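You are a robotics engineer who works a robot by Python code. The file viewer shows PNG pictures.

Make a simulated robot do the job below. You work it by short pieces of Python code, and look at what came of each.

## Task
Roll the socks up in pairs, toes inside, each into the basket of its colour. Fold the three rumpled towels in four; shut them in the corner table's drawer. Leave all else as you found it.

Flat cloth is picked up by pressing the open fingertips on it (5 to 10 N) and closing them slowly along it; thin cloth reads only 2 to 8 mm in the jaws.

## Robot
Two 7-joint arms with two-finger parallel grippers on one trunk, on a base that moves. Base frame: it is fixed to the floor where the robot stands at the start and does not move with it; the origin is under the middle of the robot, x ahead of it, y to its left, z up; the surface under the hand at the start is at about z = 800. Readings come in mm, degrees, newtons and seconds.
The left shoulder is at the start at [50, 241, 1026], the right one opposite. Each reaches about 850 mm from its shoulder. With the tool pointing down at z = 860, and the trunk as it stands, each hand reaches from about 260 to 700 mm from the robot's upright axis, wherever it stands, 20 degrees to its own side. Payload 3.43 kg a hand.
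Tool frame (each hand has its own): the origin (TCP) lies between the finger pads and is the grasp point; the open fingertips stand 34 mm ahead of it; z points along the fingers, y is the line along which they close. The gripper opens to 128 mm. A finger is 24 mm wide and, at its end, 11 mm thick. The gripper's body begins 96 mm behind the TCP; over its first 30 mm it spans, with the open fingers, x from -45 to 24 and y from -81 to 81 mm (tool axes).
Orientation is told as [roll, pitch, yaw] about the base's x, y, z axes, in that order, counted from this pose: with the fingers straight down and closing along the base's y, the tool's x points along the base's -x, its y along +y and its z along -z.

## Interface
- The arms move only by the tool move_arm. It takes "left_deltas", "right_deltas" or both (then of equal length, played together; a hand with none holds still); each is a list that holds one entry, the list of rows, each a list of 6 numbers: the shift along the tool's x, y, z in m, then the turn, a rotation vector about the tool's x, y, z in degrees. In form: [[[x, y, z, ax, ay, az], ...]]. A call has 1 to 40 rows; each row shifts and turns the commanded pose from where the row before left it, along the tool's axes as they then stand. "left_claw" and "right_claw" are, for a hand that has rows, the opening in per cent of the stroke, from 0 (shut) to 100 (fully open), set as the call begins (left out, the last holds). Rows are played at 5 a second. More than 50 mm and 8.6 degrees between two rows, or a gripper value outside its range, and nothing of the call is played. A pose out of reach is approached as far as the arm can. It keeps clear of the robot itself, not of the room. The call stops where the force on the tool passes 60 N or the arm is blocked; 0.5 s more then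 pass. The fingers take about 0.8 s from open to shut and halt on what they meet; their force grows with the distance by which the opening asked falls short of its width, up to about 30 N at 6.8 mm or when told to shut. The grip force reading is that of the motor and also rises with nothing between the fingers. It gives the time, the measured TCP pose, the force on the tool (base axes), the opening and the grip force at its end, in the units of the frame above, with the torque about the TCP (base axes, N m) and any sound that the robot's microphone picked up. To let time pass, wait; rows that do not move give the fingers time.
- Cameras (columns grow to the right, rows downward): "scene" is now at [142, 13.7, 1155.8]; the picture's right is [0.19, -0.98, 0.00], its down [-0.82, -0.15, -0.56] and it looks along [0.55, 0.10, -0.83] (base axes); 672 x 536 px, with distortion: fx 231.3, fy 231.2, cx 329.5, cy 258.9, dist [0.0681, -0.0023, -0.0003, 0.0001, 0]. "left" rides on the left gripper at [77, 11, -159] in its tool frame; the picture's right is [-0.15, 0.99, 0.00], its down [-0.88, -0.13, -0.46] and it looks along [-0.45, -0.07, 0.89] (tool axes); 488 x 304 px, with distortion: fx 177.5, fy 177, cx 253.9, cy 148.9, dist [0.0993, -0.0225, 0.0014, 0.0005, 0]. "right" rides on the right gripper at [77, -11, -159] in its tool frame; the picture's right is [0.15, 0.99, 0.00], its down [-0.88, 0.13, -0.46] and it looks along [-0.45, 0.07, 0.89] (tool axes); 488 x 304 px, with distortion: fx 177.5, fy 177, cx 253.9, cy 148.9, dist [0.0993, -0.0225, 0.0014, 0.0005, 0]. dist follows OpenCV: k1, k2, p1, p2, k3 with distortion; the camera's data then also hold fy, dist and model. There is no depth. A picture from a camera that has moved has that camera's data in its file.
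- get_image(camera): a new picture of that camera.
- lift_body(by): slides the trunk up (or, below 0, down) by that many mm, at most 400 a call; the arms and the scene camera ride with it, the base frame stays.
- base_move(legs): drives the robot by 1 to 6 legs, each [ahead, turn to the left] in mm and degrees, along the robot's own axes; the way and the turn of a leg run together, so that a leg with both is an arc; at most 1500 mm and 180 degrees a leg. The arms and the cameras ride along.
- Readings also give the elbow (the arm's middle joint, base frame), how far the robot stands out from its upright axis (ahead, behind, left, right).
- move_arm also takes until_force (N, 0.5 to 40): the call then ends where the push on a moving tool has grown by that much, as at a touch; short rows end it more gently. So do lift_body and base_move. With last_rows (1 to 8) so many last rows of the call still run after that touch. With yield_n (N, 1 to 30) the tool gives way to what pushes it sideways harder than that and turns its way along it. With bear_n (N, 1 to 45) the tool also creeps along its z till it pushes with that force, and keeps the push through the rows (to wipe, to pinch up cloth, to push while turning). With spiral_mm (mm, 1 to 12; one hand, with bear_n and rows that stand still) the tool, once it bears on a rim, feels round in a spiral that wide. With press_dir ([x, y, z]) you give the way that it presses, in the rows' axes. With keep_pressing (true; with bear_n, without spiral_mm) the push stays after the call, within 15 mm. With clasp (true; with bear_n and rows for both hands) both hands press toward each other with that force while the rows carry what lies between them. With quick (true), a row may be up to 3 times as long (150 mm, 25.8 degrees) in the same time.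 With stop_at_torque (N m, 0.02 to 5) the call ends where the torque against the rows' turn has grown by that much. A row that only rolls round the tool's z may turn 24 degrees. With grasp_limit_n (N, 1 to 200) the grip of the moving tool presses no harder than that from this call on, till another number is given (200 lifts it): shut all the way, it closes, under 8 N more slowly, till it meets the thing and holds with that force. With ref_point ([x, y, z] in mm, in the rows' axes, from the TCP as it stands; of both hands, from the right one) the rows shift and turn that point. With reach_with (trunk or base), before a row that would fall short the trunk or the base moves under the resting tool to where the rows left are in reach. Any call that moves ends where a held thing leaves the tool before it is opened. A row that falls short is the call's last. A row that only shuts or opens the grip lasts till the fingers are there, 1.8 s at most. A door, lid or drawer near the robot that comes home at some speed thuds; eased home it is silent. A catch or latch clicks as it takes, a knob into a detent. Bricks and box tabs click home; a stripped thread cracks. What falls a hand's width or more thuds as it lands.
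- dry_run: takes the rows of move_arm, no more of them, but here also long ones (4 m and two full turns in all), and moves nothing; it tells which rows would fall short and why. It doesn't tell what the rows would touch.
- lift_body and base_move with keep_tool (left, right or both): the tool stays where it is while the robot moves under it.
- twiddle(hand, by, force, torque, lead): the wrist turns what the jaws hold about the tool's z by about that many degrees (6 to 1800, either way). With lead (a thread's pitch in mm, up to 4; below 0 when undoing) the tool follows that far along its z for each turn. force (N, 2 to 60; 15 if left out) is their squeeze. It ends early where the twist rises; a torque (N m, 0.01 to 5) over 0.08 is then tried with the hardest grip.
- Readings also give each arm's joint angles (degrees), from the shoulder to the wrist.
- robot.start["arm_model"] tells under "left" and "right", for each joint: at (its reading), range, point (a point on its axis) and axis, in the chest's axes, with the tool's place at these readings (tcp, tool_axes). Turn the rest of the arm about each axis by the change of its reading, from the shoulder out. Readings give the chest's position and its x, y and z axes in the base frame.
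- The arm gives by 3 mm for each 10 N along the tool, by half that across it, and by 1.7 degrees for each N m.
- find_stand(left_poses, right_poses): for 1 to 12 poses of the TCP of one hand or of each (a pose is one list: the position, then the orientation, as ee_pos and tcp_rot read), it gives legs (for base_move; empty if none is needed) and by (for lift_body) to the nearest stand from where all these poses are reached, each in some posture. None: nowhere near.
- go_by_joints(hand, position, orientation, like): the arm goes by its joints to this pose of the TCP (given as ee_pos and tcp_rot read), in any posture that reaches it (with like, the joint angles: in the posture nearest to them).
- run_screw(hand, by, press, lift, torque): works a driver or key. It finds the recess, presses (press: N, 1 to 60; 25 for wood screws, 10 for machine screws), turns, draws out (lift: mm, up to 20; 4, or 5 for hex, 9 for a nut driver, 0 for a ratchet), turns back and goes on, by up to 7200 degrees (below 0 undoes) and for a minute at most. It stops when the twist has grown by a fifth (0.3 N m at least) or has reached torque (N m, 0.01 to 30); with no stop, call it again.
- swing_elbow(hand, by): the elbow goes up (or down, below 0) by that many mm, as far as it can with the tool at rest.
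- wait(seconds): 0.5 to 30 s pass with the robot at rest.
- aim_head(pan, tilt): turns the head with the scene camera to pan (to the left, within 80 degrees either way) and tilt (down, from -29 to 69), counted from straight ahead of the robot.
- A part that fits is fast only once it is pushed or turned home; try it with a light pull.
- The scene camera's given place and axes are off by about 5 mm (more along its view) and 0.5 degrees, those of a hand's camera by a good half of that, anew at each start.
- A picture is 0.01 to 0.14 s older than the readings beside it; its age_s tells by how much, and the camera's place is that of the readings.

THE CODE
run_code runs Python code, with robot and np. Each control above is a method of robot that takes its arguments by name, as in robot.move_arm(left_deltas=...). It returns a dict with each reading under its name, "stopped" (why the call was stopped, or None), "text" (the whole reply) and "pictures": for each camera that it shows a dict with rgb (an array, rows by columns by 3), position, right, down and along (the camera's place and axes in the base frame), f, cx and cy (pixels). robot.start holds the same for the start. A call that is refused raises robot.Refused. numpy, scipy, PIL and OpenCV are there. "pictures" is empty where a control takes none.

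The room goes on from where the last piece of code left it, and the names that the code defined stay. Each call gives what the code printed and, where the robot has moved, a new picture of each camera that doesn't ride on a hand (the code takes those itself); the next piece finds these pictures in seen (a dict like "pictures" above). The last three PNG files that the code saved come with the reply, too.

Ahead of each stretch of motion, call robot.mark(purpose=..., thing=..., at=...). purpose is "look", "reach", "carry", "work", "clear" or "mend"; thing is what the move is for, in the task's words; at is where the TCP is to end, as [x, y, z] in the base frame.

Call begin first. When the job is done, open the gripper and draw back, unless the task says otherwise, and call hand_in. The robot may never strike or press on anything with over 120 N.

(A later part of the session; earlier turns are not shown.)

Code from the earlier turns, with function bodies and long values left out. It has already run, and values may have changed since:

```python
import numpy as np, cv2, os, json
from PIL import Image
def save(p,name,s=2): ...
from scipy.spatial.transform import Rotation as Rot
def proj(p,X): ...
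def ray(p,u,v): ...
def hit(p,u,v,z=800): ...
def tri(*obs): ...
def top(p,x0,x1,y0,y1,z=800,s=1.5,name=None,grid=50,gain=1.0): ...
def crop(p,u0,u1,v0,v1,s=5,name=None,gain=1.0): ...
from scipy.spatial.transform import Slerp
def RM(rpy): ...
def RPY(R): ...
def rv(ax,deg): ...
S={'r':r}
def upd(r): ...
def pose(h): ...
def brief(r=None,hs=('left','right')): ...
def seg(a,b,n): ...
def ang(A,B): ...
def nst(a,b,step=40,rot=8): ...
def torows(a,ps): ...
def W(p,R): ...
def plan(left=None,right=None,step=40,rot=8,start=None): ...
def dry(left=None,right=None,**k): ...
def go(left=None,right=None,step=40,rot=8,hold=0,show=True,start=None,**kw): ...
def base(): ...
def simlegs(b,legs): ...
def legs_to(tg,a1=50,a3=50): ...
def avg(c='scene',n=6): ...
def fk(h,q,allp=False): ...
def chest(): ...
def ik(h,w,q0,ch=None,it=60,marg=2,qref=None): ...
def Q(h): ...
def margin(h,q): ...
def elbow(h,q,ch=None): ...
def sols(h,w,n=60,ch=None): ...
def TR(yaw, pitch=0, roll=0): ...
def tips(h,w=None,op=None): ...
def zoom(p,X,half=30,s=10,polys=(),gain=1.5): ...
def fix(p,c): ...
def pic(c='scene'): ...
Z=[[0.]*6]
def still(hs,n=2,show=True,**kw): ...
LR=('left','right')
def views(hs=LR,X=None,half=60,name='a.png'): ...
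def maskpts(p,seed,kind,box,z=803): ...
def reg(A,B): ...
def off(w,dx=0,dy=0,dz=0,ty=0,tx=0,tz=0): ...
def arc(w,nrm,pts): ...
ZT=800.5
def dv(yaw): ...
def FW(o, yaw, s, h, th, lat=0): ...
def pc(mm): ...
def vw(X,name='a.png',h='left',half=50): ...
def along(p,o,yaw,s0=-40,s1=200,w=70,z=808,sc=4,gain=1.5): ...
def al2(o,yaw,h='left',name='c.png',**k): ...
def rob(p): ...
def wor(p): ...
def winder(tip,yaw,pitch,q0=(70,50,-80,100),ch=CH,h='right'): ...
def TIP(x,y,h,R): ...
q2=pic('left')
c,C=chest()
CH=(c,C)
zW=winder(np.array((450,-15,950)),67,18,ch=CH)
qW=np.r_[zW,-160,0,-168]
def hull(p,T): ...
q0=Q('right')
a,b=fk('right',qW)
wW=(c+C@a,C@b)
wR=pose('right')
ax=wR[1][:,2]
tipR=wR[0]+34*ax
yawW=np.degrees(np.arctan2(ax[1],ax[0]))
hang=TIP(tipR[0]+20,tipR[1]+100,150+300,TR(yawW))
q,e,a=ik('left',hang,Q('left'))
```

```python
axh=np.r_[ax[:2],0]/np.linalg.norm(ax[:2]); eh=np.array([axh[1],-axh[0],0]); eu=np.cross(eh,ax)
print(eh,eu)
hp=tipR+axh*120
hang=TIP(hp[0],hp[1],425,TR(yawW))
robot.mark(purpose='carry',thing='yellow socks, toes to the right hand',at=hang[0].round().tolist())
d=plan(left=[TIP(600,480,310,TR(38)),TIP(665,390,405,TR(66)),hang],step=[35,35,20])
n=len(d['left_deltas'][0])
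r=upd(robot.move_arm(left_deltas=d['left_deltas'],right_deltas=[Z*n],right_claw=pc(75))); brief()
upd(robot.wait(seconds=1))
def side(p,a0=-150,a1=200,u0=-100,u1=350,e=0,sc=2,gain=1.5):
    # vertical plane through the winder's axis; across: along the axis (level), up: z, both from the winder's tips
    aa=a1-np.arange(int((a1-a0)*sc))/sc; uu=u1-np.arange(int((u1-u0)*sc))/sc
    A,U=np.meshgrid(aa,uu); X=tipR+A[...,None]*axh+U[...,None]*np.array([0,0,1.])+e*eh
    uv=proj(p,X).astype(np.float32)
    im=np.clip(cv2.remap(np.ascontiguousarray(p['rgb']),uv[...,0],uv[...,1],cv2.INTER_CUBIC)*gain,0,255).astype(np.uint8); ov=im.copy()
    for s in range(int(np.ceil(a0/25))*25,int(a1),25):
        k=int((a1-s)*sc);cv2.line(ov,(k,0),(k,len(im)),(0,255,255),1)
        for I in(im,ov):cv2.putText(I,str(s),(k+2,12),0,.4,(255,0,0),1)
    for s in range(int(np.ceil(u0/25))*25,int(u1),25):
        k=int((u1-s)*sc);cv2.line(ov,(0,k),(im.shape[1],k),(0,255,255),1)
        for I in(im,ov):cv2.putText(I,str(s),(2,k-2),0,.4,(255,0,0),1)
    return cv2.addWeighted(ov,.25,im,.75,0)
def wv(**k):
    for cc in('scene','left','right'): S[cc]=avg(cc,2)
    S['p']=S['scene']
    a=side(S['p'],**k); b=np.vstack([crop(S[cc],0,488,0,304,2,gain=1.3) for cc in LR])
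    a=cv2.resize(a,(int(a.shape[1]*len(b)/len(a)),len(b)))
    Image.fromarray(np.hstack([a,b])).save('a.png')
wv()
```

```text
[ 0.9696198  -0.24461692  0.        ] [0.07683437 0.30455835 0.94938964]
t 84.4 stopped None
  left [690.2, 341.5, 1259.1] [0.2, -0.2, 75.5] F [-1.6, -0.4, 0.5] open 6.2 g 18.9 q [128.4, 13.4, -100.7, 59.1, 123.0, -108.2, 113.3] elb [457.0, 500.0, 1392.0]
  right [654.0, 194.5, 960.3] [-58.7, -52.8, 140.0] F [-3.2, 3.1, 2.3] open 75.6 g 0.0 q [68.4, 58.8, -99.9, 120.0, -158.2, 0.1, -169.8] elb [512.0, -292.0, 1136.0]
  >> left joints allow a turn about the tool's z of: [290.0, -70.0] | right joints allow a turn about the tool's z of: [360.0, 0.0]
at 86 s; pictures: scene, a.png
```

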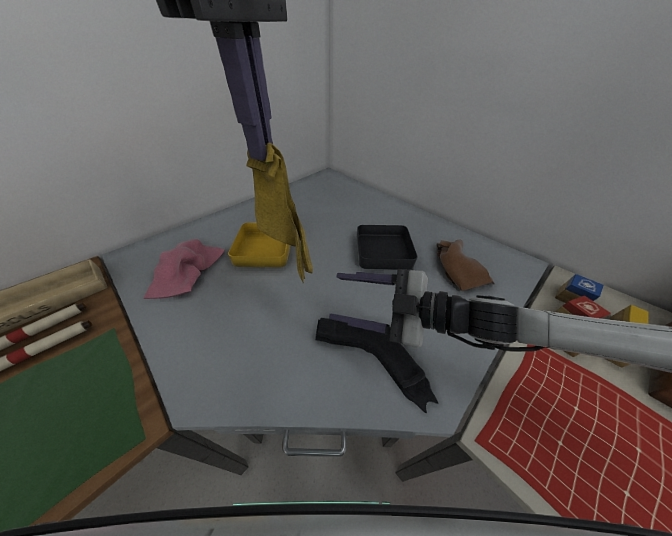

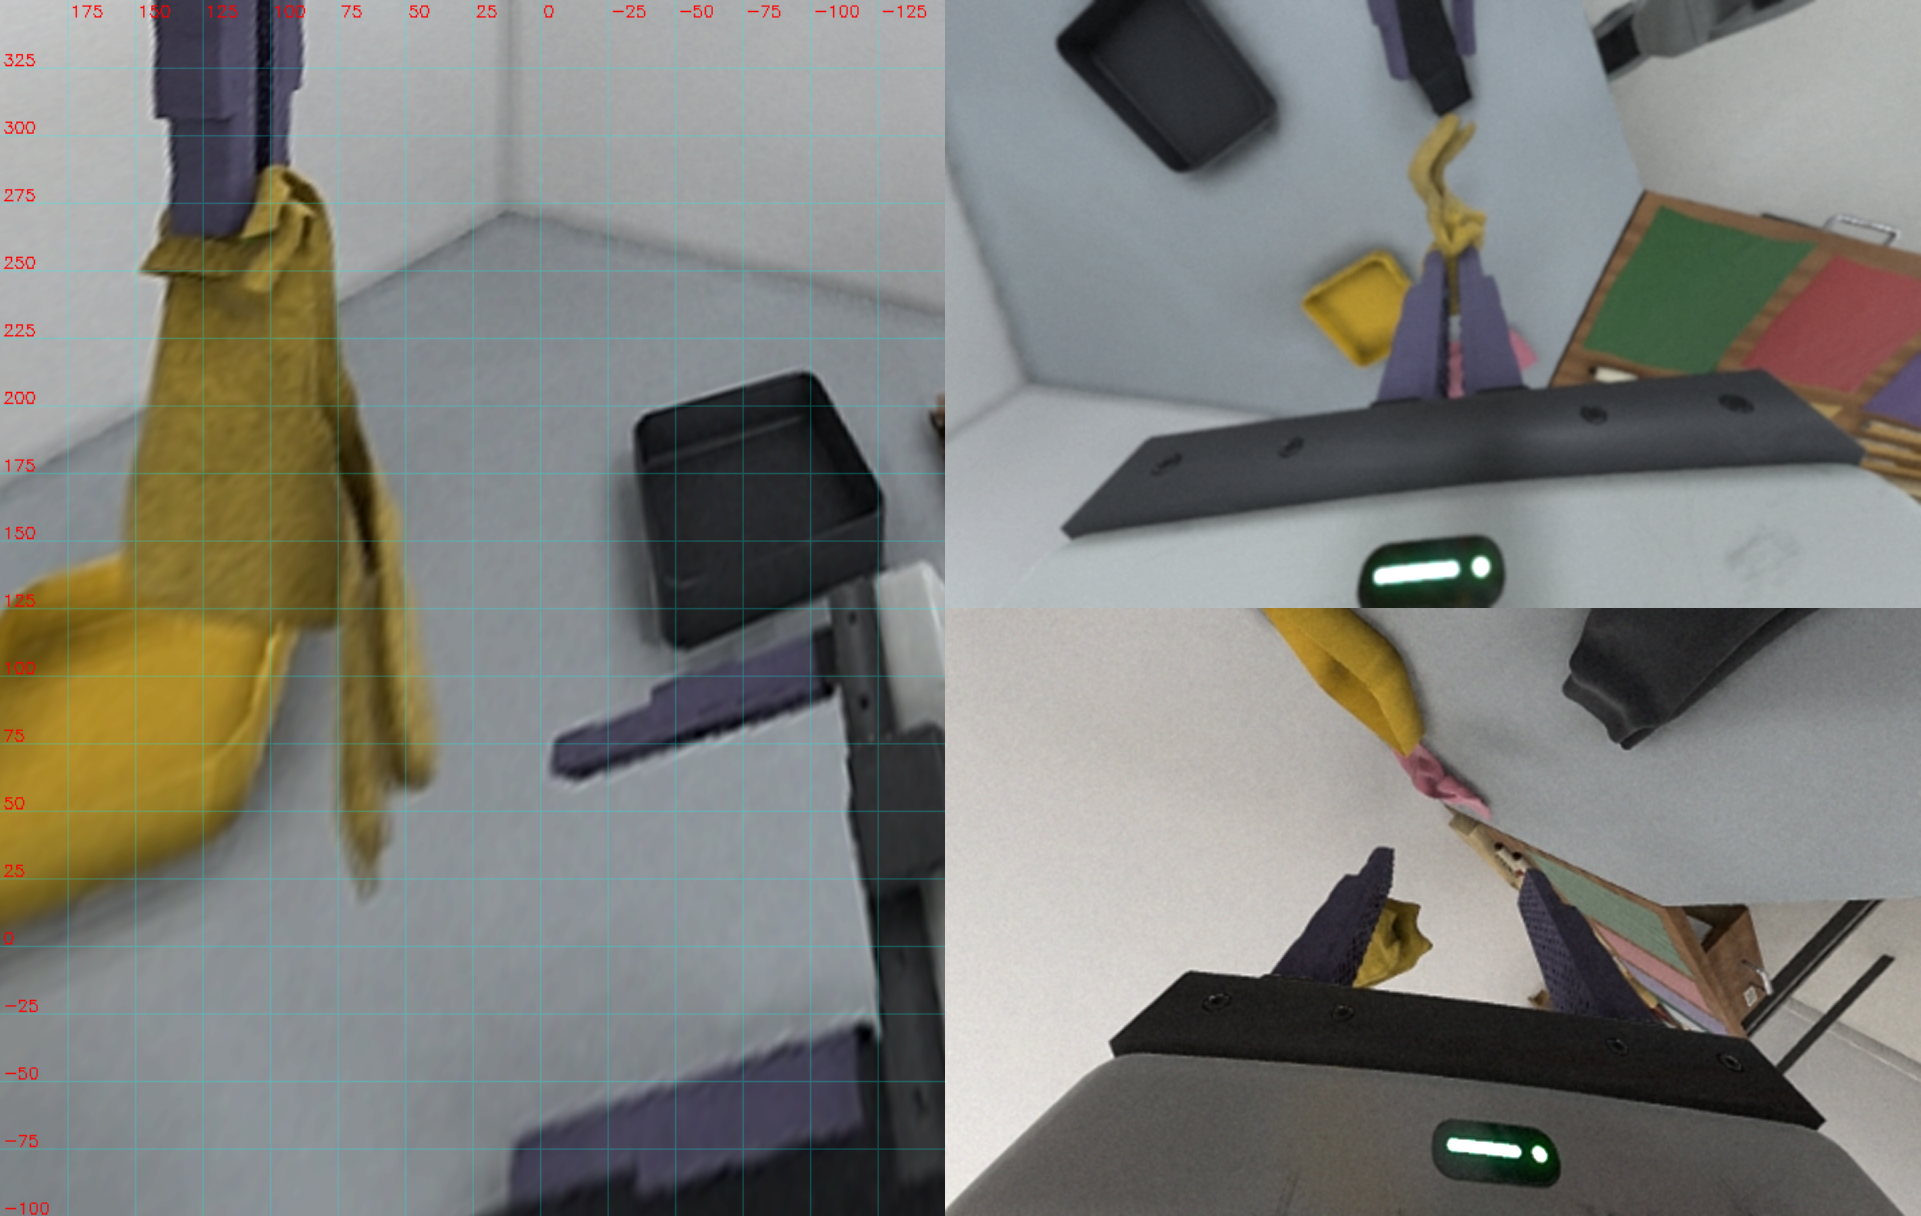

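```python
a=crop(S['p'],230,350,130,300,7,gain=1.7); b=crop(S['left'],210,300,40,140,6,gain=1.4); c_=crop(S['right'],180,270,120,218,6,gain=1.6)
b=np.vstack([b,c_]); a=a[:len(b)]; Image.fromarray(np.hstack([a,b[:len(a)]])).save('a.png')
def wc(X): d=np.array(X)-tipR; return np.array([d@axh,d@eh,d[2]]).round()
for nm,ob in [('spike',[(S['p'],303,281),(S['right'],243,168.5)]),('spike b',[(S['left'],264,62),(S['right'],243,168.5)]),('spike c',[(S['left'],264,62),(S['p'],303,281)])]:
    X,e=tri(*ob); print(nm,wc(X),e)
```

```text
spike [ 53. -29.  53.] [2.0, 2.0]
spike b [ 56. -32.  52.] [0.2, 0.2]
spike c [ 54. -31.  57.] [2.2, 2.2]
at 86 s; pictures: a.png
```

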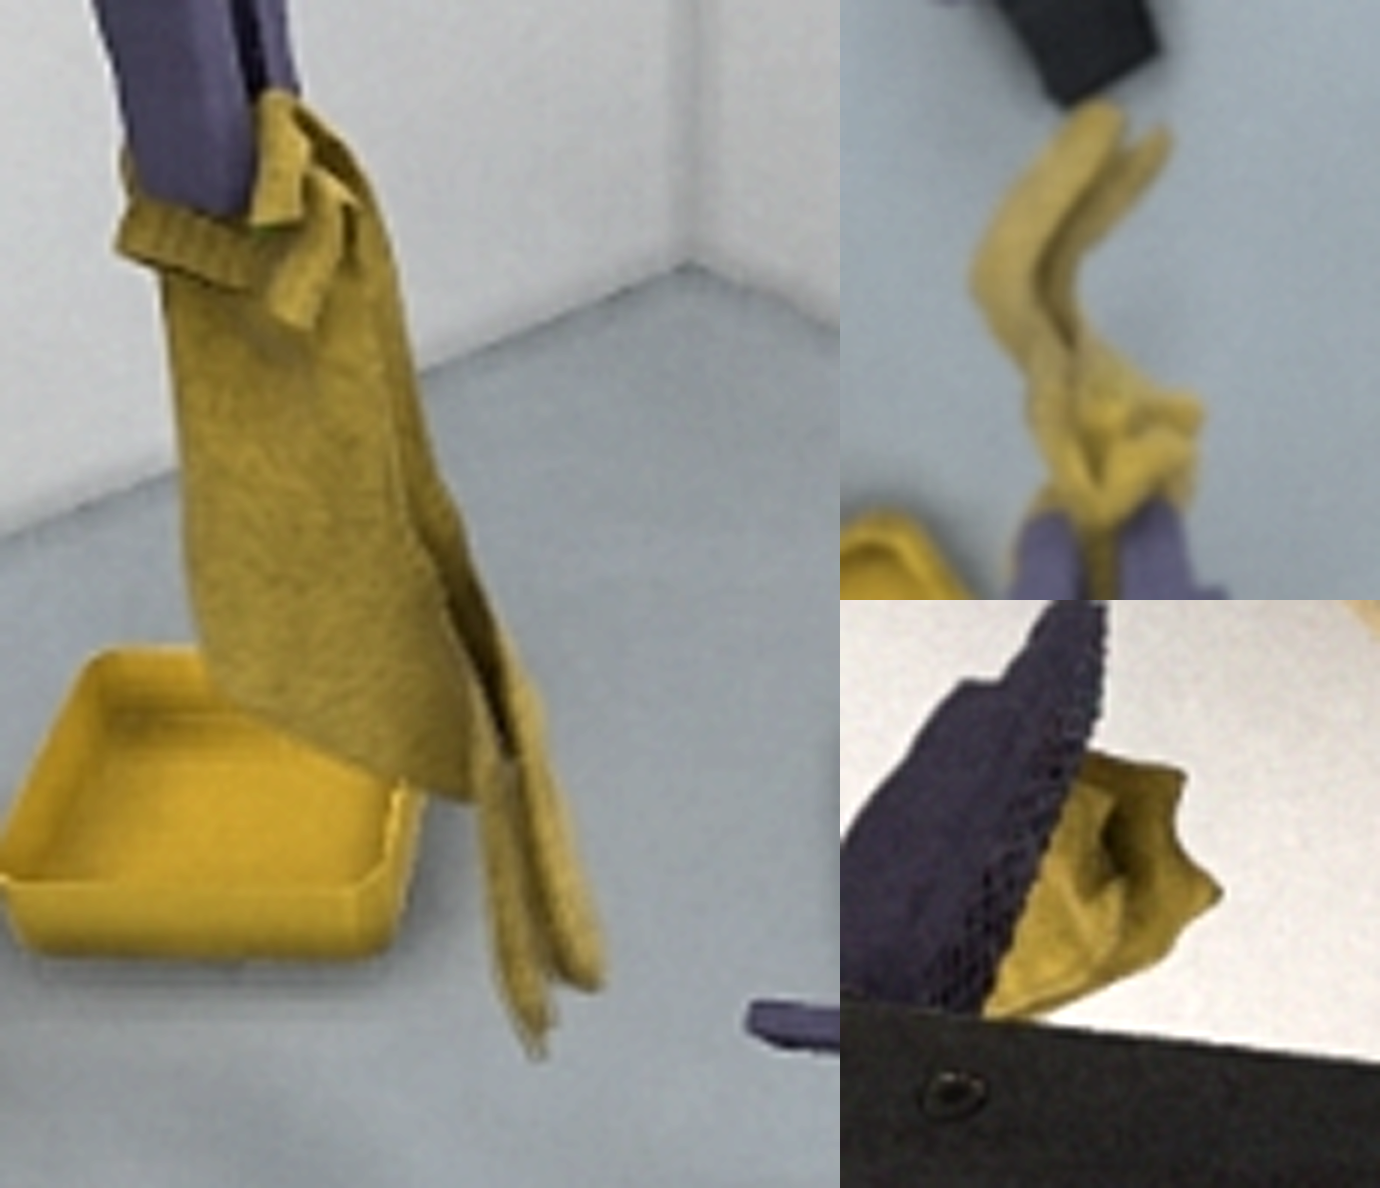

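```python
def LT(a,e,z,dyaw=0,pitch=0,roll=0):
    X=tipR+a*axh+e*eh+[0,0,z]; R=TR(yawW+dyaw,pitch,roll); return (X-34*R[:,2],R)
go(left=[LT(90,-8,222,35)],step=12,rot=5)
upd(robot.wait(seconds=0.6))
def wz(X=None,name='a.png'):
    for cc in('scene','left','right'): S[cc]=avg(cc,2)
    S['p']=S['scene']; X=tipR+[0,0,30] if X is None else X
    Image.fromarray(np.hstack([zoom(S['p'],X+[0,0,30],70,7,gain=1.7),np.vstack([zoom(S['left'],X,49,5,gain=1.4),zoom(S['right'],X,49,5,gain=1.5)])])).save(name)
wz(tipR+20*axh+[0,0,10])
```

```text
t 87.8 stopped None
  left [676.4, 314.9, 1206.1] [-0.1, 0.1, 110.9] F [-0.9, 0.4, 0.3] open 6.2 g 18.6 q [128.8, 15.5, -105.9, 72.7, 126.5, -97.3, 155.5] elb [454.0, 511.0, 1392.0]
  >> left joints allow a turn about the tool's z of: [330.0, -30.0]
at 89 s; pictures: scene, a.png
```

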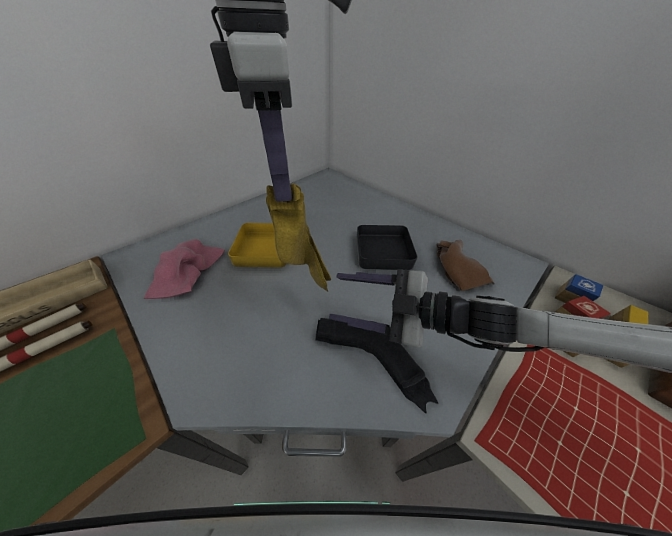

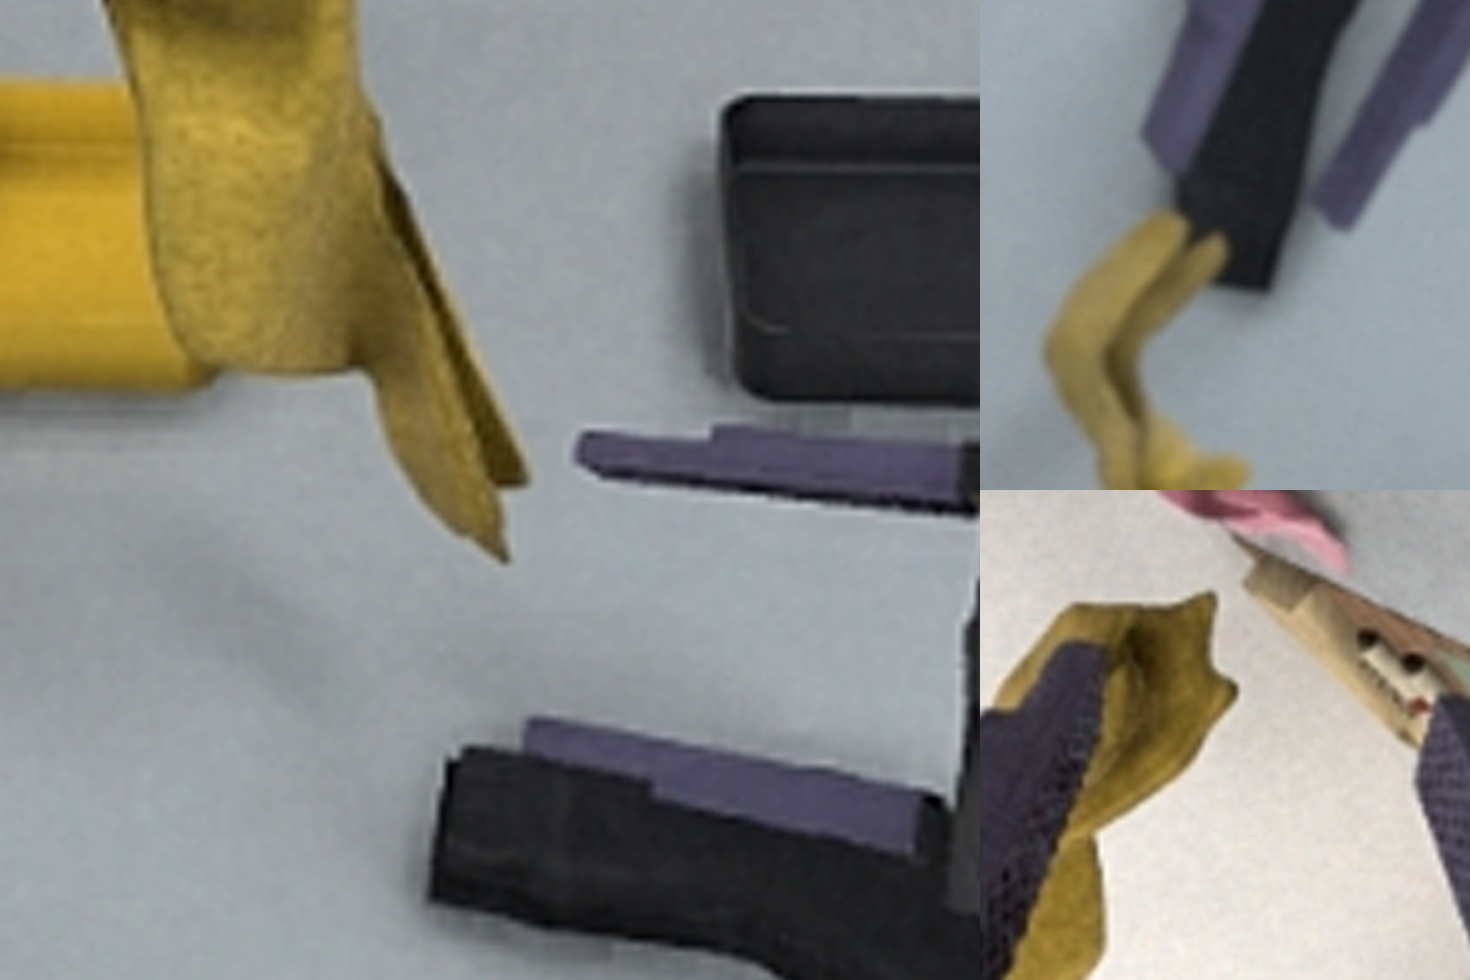

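```python
def unz(p,X,half,s,u,v):
    U,V=proj(p,X); return (p,int(U-half)+u/s,int(V-half)+v/s)
def zs(X,u,v): return unz(S['p'],X+[0,0,30],70,7,u,v)
def zl(X,u,v): return unz(S['left'],X,49,5,u-980,v)
def zr(X,u,v): return unz(S['right'],X,49,5,u-980,v-490)
X=tipR+20*axh+[0,0,10]
for nm,ob in [('inner spike',[zs(X,507,562),zr(X,1238,690),zl(X,1222,236)]),('outer spike',[zs(X,470,535),zr(X,1213,592)]),('upper',[zs(X,525,483),zl(X,1172,213)]),('upper2',[zr(X,1150,700),zl(X,1172,213)]),('outer shoulder',[zs(X,392,455),zr(X,1075,605)])]:
    Y,e=tri(*ob); print(nm,wc(Y),e)
print([wc(t.mean(0)) for t in tips('right')])
```

```text
inner spike [18.  5. -0.] [1.4, 1.2, 1.9]
outer spike [ 40.  23. -17.] [0.1, 0.1]
upper [20. 25. 17.] [1.2, 1.2]
upper2 [19. 23. 15.] [2.1, 2.1]
outer shoulder [73. 40.  3.] [9.6, 9.6]
[array([ -7., -36., -23.]), array([ 7., 36., 22.])]
at 89 s; pictures: none, as the robot has not moved
```

```python
def both(lw,roll_total,n=None,step=10,hold=0,**kw):
    a=pose('left'); ps=[]
    for w in lw: ps+=seg(a,w,nst(a,w,step,6)); a=w
    rows=torows(pose('left'),ps); n=len(rows)
    r=upd(robot.move_arm(left_deltas=[rows+Z*hold],right_deltas=[[[0,0,0,0,0,roll_total/n]]*n+Z*hold],**kw)); brief(); return r
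both([LT(60,-38,214,43),LT(28,-38,211,45)],26,step=12,hold=2,right_claw=pc(60))
X=tipR+[0,0,10]; wz(X)
```

```text
t 90.9 stopped None
  left [631.3, 262.1, 1195.1] [0.1, 0.2, 120.8] F [-1.6, -1.3, 0.4] open 6.2 g 19.2 q [136.2, 12.1, -111.1, 82.7, 135.6, -88.8, 172.6] elb [434.0, 490.0, 1422.0]
  right [654.1, 194.2, 960.6] [-20.4, -70.4, 97.3] F [-3.3, 2.6, 2.2] open 60.5 g 0.1 q [68.3, 58.9, -99.9, 120.0, -145.2, 0.1, -156.8] elb [512.0, -292.0, 1137.0]
  >> left joints allow a turn about the tool's z of: [360.0, -20.0] | right joints allow a turn about the tool's z of: [360.0, -30.0]
at 92 s; pictures: scene, a.png
```

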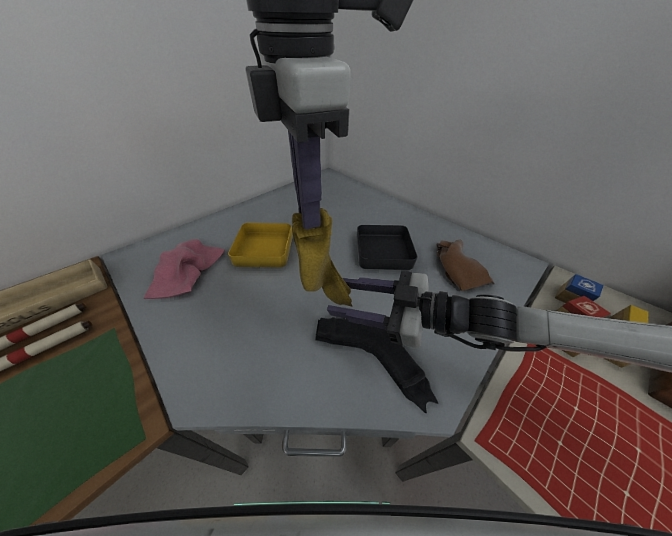

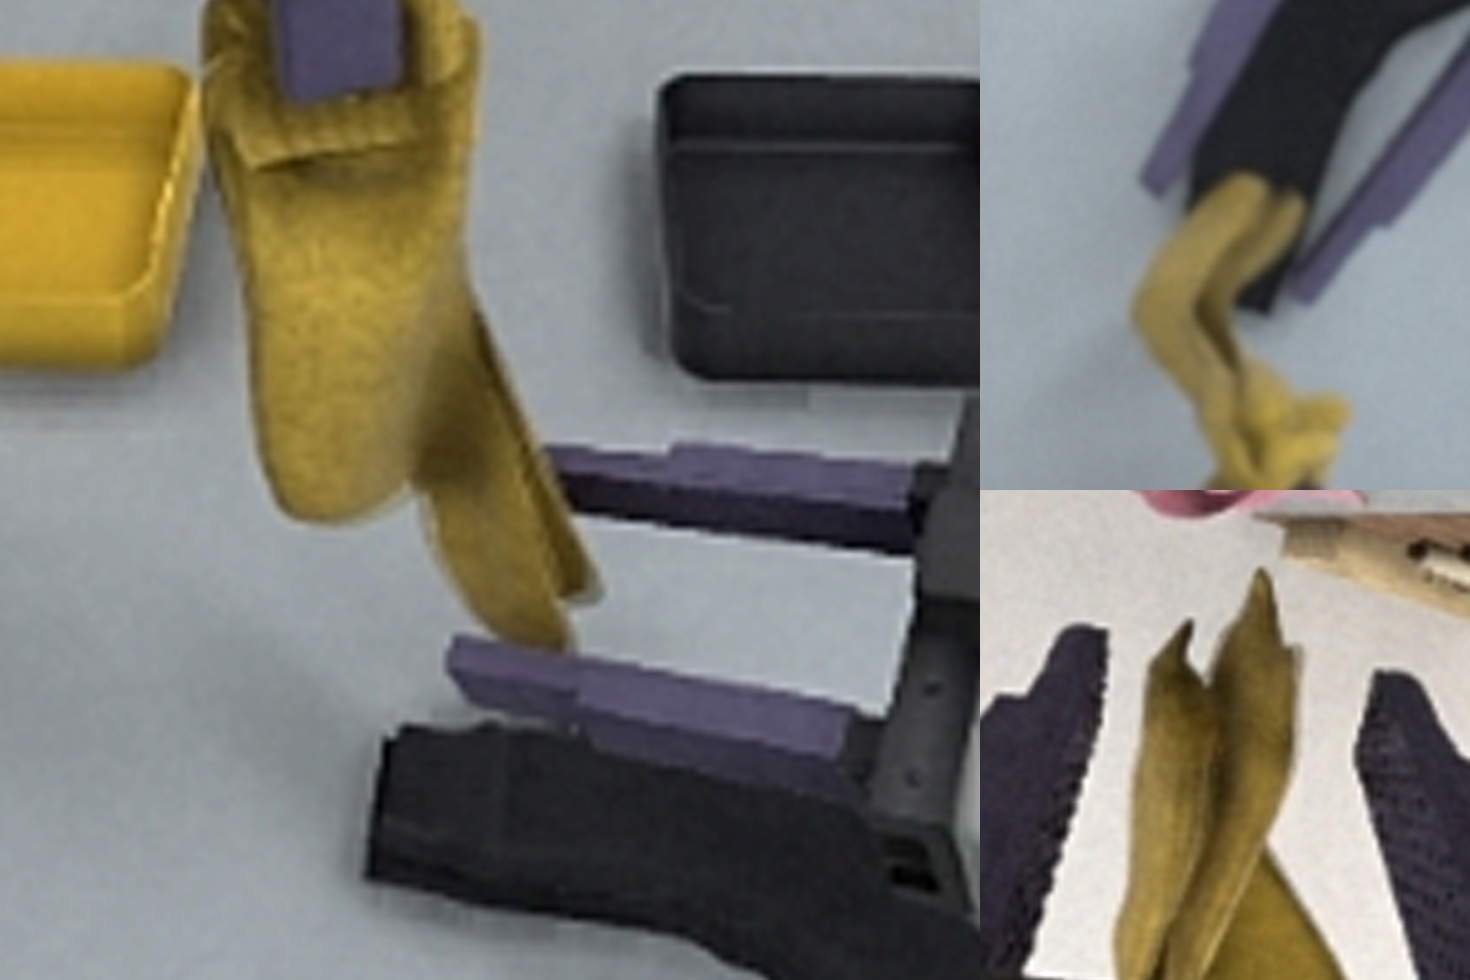

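```python
for nm,ob in [('lower inner spike',[zr(X,1297,650),zl(X,1297,197)]),('upper inner',[zs(X,598,598),zl(X,1250,174)]),('upper inner r',[zr(X,1180,690),zl(X,1250,174)])]:
    Y,e=tri(*ob); print(nm,wc(Y),e)
def onplane(p,u,v,e=0):
    d=ray(p,u,v); t=((tipR+e*eh-p['position'])@eh)/(d@eh); return p['position']+t*d
for uv,e in [((598,598),4),((575,645),-10),((470,620),-4),((425,510),0),((470,300),0)]: print(uv,wc(onplane(*zs(X,*uv),e)))
```

```text
lower inner spike [-30.  -9. -13.] [3.0, 3.0]
upper inner [-28.   9.  -7.] [2.2, 2.2]
upper inner r [-26.  11.   0.] [2.8, 2.8]
(598, 598) [-32.   4.   1.]
(575, 645) [-30. -10.  -5.]
(470, 620) [  6.  -4. -22.]
(425, 510) [23.  0. 20.]
(470, 300) [  9.  -0. 113.]
at 92 s; pictures: none, as the robot has not moved
```

```python
def LA(A,E,U,dyaw=0,pitch=0,roll=0):
    X=tipR+A*ax+E*eh+U*eu; R=TR(yawW+dyaw,pitch,roll); return (X-34*R[:,2],R)
def AEU(X): d=np.array(X)-tipR; return np.array([d@ax,d@eh,d@eu]).round(1)
def ltip(): p,R=pose('left'); return p+34*R[:,2]
print(AEU(ltip()))
A0,E0,U0=AEU(ltip())
go(left=[LA(A0-11,E0+2,U0-3,43)],step=6,hold=2,show=False)
still(['right'],5,right_claw=0,grasp_limit_n=25)
go(left=[LA(-58,-5,208,12)],step=10,rot=7)
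X=tipR+[0,0,10]; wz(X)
```

```text
[-40.2 -38.4 209.1]
t 99.8 stopped None
  right [654.1, 194.4, 960.7] [-20.4, -70.4, 97.4] F [-3.4, 2.4, 2.1] open 4.7 g 25.5 q [68.4, 58.8, -100.0, 119.9, -145.2, 0.1, -156.8] elb [512.0, -292.0, 1137.0]
  >> right joints allow a turn about the tool's z of: [360.0, -30.0]
t 101.3 stopped None
  left [660.3, 236.8, 1199.6] [0.1, 0.0, 88.0] F [-1.1, -0.5, -0.1] open 6.2 g 19.0 q [129.9, 6.0, -105.3, 71.2, 130.6, -94.4, 139.6] elb [463.0, 461.0, 1400.0]
  >> left joints allow a turn about the tool's z of: [320.0, -50.0]
at 101 s; pictures: scene, a.png
```

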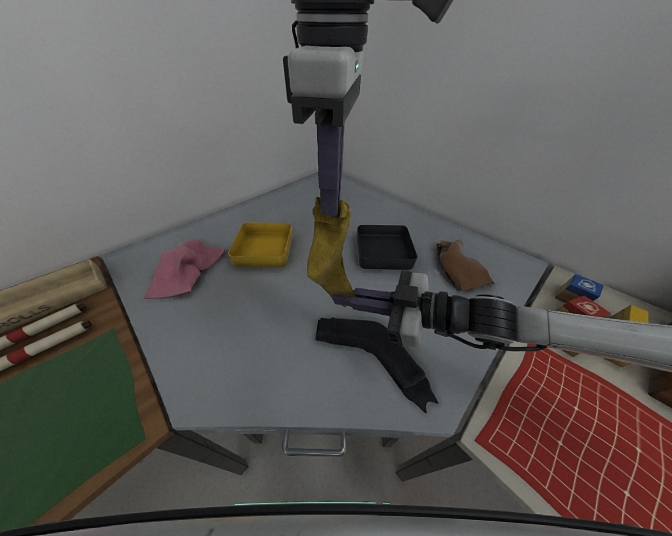

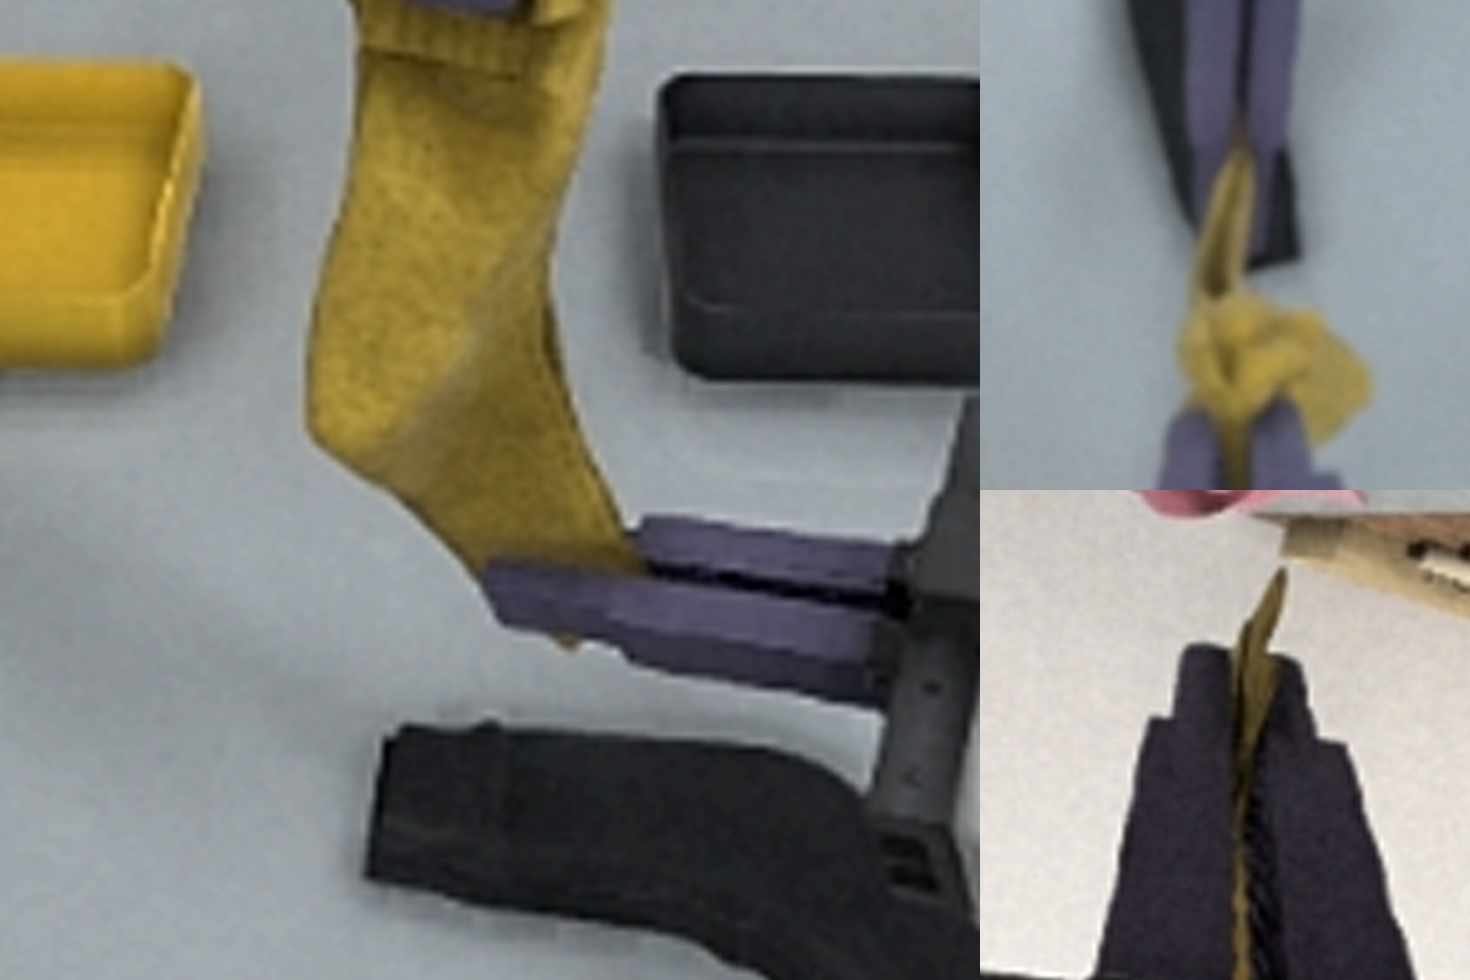

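```python
def used(phi,E,U,hx=12,hy=14.5,t=5.0):
    # length of strip from the pads' edge, round the fingers turned by phi, to the point (E,U); spiral of layer thickness t
    pts=[];k=0
    rect=np.array([[hy,hx],[hy,-hx],[-hy,-hx],[-hy,hx]])   # (e,u) at phi=0; the strip leaves at (0,hx) and wraps toward -e
    order=[3,2,1,0]
    c_,s_=np.cos(np.radians(phi)),np.sin(np.radians(phi)); Rm=np.array([[c_,s_],[-s_,c_]])
    P=Rm@np.array([0,hx]); L=0; dirn=90-phi; T=np.array([E,U],float); off_=t/2
    rect=np.array([[-hy,hx],[-hy,-hx],[hy,-hx],[hy,hx]])
    # total bend needed
    for k in range(40):
        want=np.degrees(np.arctan2(*(T-P)[::-1]))
        want=want if want>-90 else want+360
        nxt=90-phi+90*(k+1) if k else 90-phi+90
        if want<=nxt:
            return L+np.linalg.norm(T-P)+np.radians(max(0,want-dirn))*(t/2+t*max(0,k-1)//4*1.0)
        L+=np.radians(nxt-dirn)*(t/2+t*((k)//4 if k>4 else 0)); dirn=nxt
        Pn=Rm@rect[k%4]; L+=np.linalg.norm(Pn-P); P=Pn
for ph in range(0,640,45): print(ph,round(used(ph,15,200)-200,1),end=' | ')
from scipy.optimize import brentq
WS={'phi':0}
def wind(phi1,Aof,Eof,L0,dyaw=0,pitch=0,roll=0,dphi=15,hold=0):
    phi0=WS['phi']; n=int(np.ceil((phi1-phi0)/dphi)); a=pose('left'); ps=[]
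    R1=TR(yawW+dyaw,pitch,roll); sl=Slerp([0,1],Rot.from_matrix([a[1],R1])); A0,E0,U0=AEU(ltip()); Ls=used(phi0,E0,U0)
    for i in range(1,n+1):
        f=i/n; ph=phi0+(phi1-phi0)*f; A=A0+(Aof-A0)*f; E=E0+(Eof-E0)*f; L=Ls+(L0-Ls)*min(1,2*f)
        U=brentq(lambda u:used(ph,E,u)-L,25,400); R=sl(f).as_matrix()
        ps.append((tipR+A*ax+E*eh+U*eu-34*R[:,2],R))
    r=upd(robot.move_arm(left_deltas=[torows(a,ps)],right_deltas=[[[0,0,0,0,0,(phi1-phi0)/n]]*n])); WS['phi']=phi1; brief(); print(AEU(ltip()))
L0=used(0,-5,208)+10; print(L0)
robot.mark(purpose='work',thing='yellow socks: wind into a roll from the toes',at=wR[0].round().tolist())
wind(180,-62,15,L0,dyaw=0)
wz(X)
```

```text
0 -11.4 | 45 -6.5 | 90 3.9 | 135 18.7 | 180 34.3 | 225 51.0 | 270 66.3 | 315 81.2 | 360 98.3 | 405 113.4 | 450 130.3 | 495 144.4 | 540 163.9 | 585 184.6 | 630 203.7 | 206.12752681896973
t 104.3 stopped None
  left [674.4, 217.2, 1166.2] [-0.1, -0.1, 75.6] F [-0.4, -1.2, -1.3] open 6.2 g 18.7 q [124.9, 3.0, -104.0, 69.5, 126.4, -92.3, 128.8] elb [482.0, 447.0, 1378.0]
  right [653.9, 193.7, 960.6] [20.1, 70.5, -82.7] F [-2.9, 2.6, 3.4] open 4.3 g 24.3 q [57.0, 59.3, -86.4, 119.8, -86.8, 6.4, -38.3] elb [497.0, -296.0, 1110.0]
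  >> left joints allow a turn about the tool's z of: [310.0, -60.0] | right joints allow a turn about the tool's z of: [360.0, -210.0]
[-62.3  14.4 171.4]
at 105 s; pictures: scene, a.png
```

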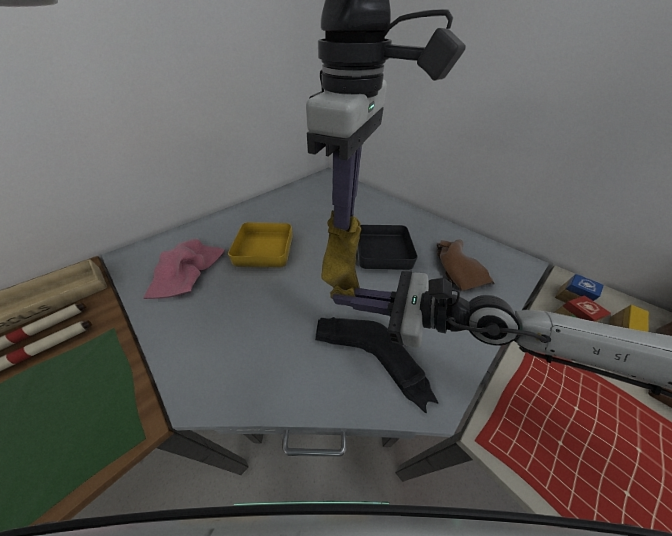

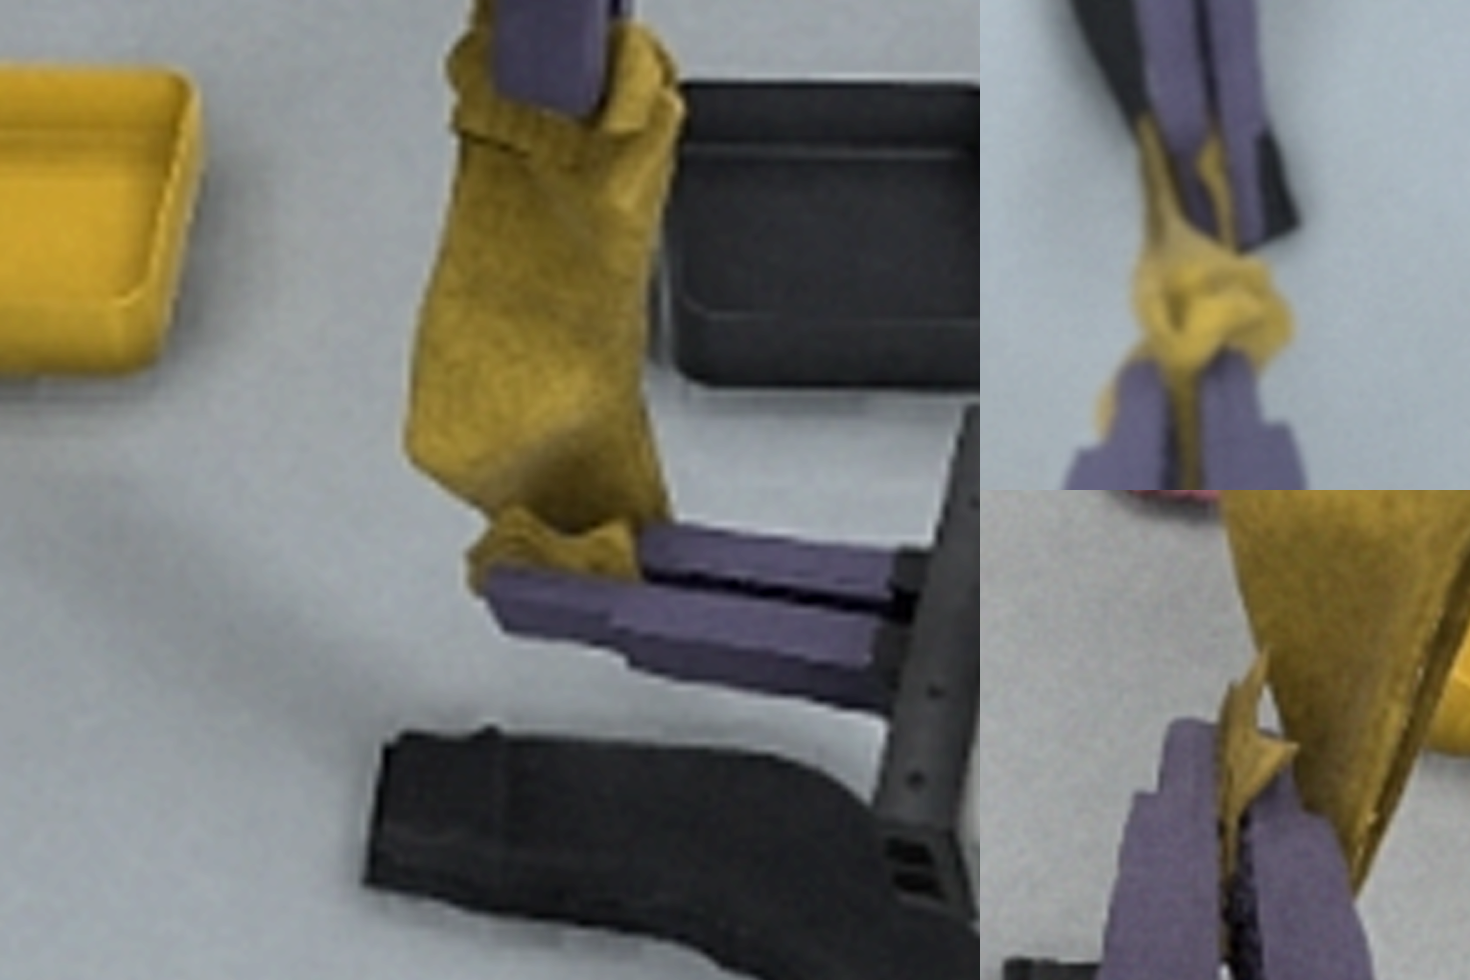

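```python
print(robot.dry_run(right_deltas=[[[0,0,0,0,0,15]]*29])['text'])
wind(360,-30,17,L0+2,dyaw=0,pitch=-10)
wz(X)
```

```text
every row is in reach
t 107.5 stopped None
  left [681.2, 233.5, 1097.1] [-0.1, 10.0, 76.0] F [0.2, -1.9, 0.0] open 6.2 g 18.9 q [116.5, 12.2, -105.5, 78.5, 125.1, -80.4, 127.4] elb [493.0, 500.0, 1338.0]
  right [654.4, 194.4, 961.0] [-20.1, -70.3, 97.3] F [-3.8, 3.6, 4.2] open 4.3 g 24.2 q [46.9, 58.2, -74.5, 119.7, -91.7, 11.9, 143.5] elb [483.0, -295.0, 1087.0]
  >> left joints allow a turn about the tool's z of: [300.0, -60.0] | right joints allow a turn about the tool's z of: [30.0, -360.0]
[-29.8  17.  109.9]
at 107 s; pictures: scene, a.png
```

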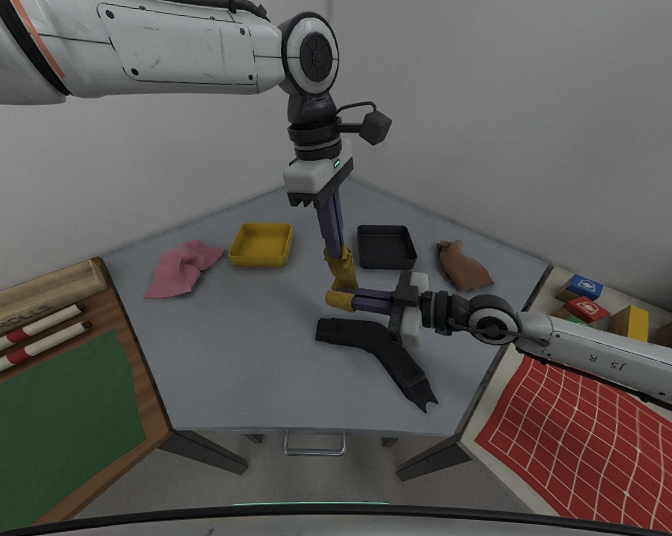

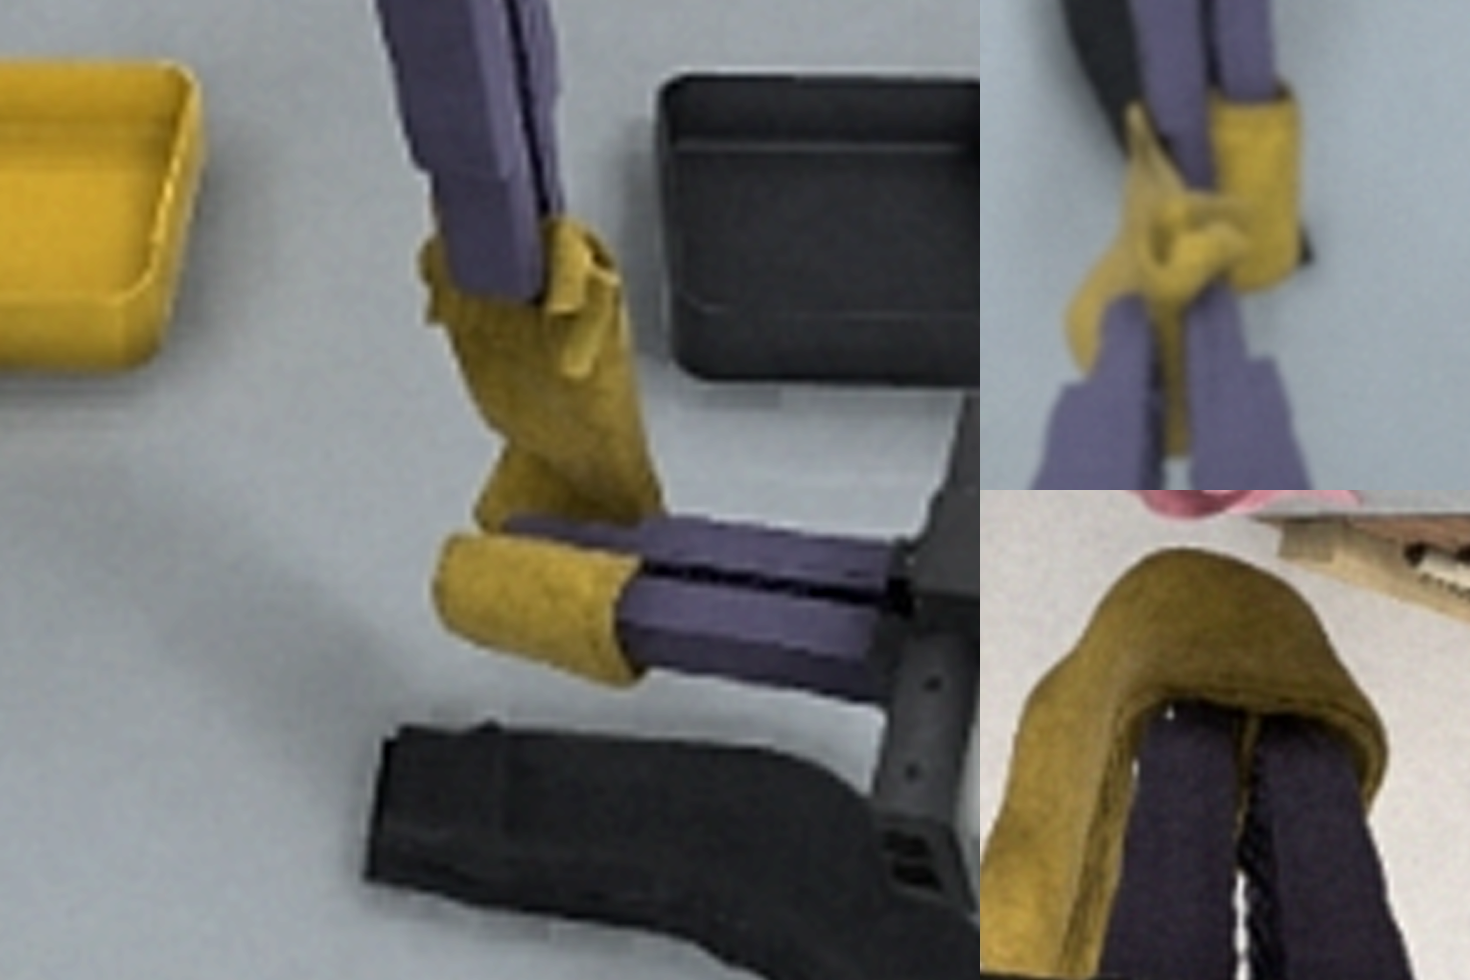

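```python
print(robot.dry_run(right_deltas=[[[0,0,0,0,0,12]]*14])['text'])
for ph,E,U in[(460,20,72),(490,5,55),(500,-10,42),(490,-22,30)]: print(ph,E,U,used(ph,E,U))
wind(470,-10,18,L0+4,dyaw=0,pitch=-18,dphi=12)
wz(X)
```

```text
every row is in reach
460 20 72 200.80741524426833
490 5 55 200.63734714304348
500 -10 42 202.03359559229364
490 -22 30 202.66514185899527
t 110.7 stopped None
  left [684.7, 245.9, 1057.5] [-0.1, 18.2, 75.9] F [-1.3, -2.3, -3.0] open 6.2 g 18.8 q [110.4, 18.3, -106.0, 81.3, 125.9, -73.8, 122.6] elb [494.0, 533.0, 1305.0]
  right [653.1, 195.7, 962.3] [71.2, 11.9, -18.3] F [-3.3, 6.2, 6.7] open 4.3 g 24.4 q [69.2, 58.7, -100.6, 120.4, -5.5, -0.6, 173.5] elb [513.0, -291.0, 1139.0]
  >> left joints allow a turn about the tool's z of: [300.0, -70.0] | right joints allow a turn about the tool's z of: [160.0, -360.0]
[-10.   17.4  76. ]
at 111 s; pictures: scene, a.png
```

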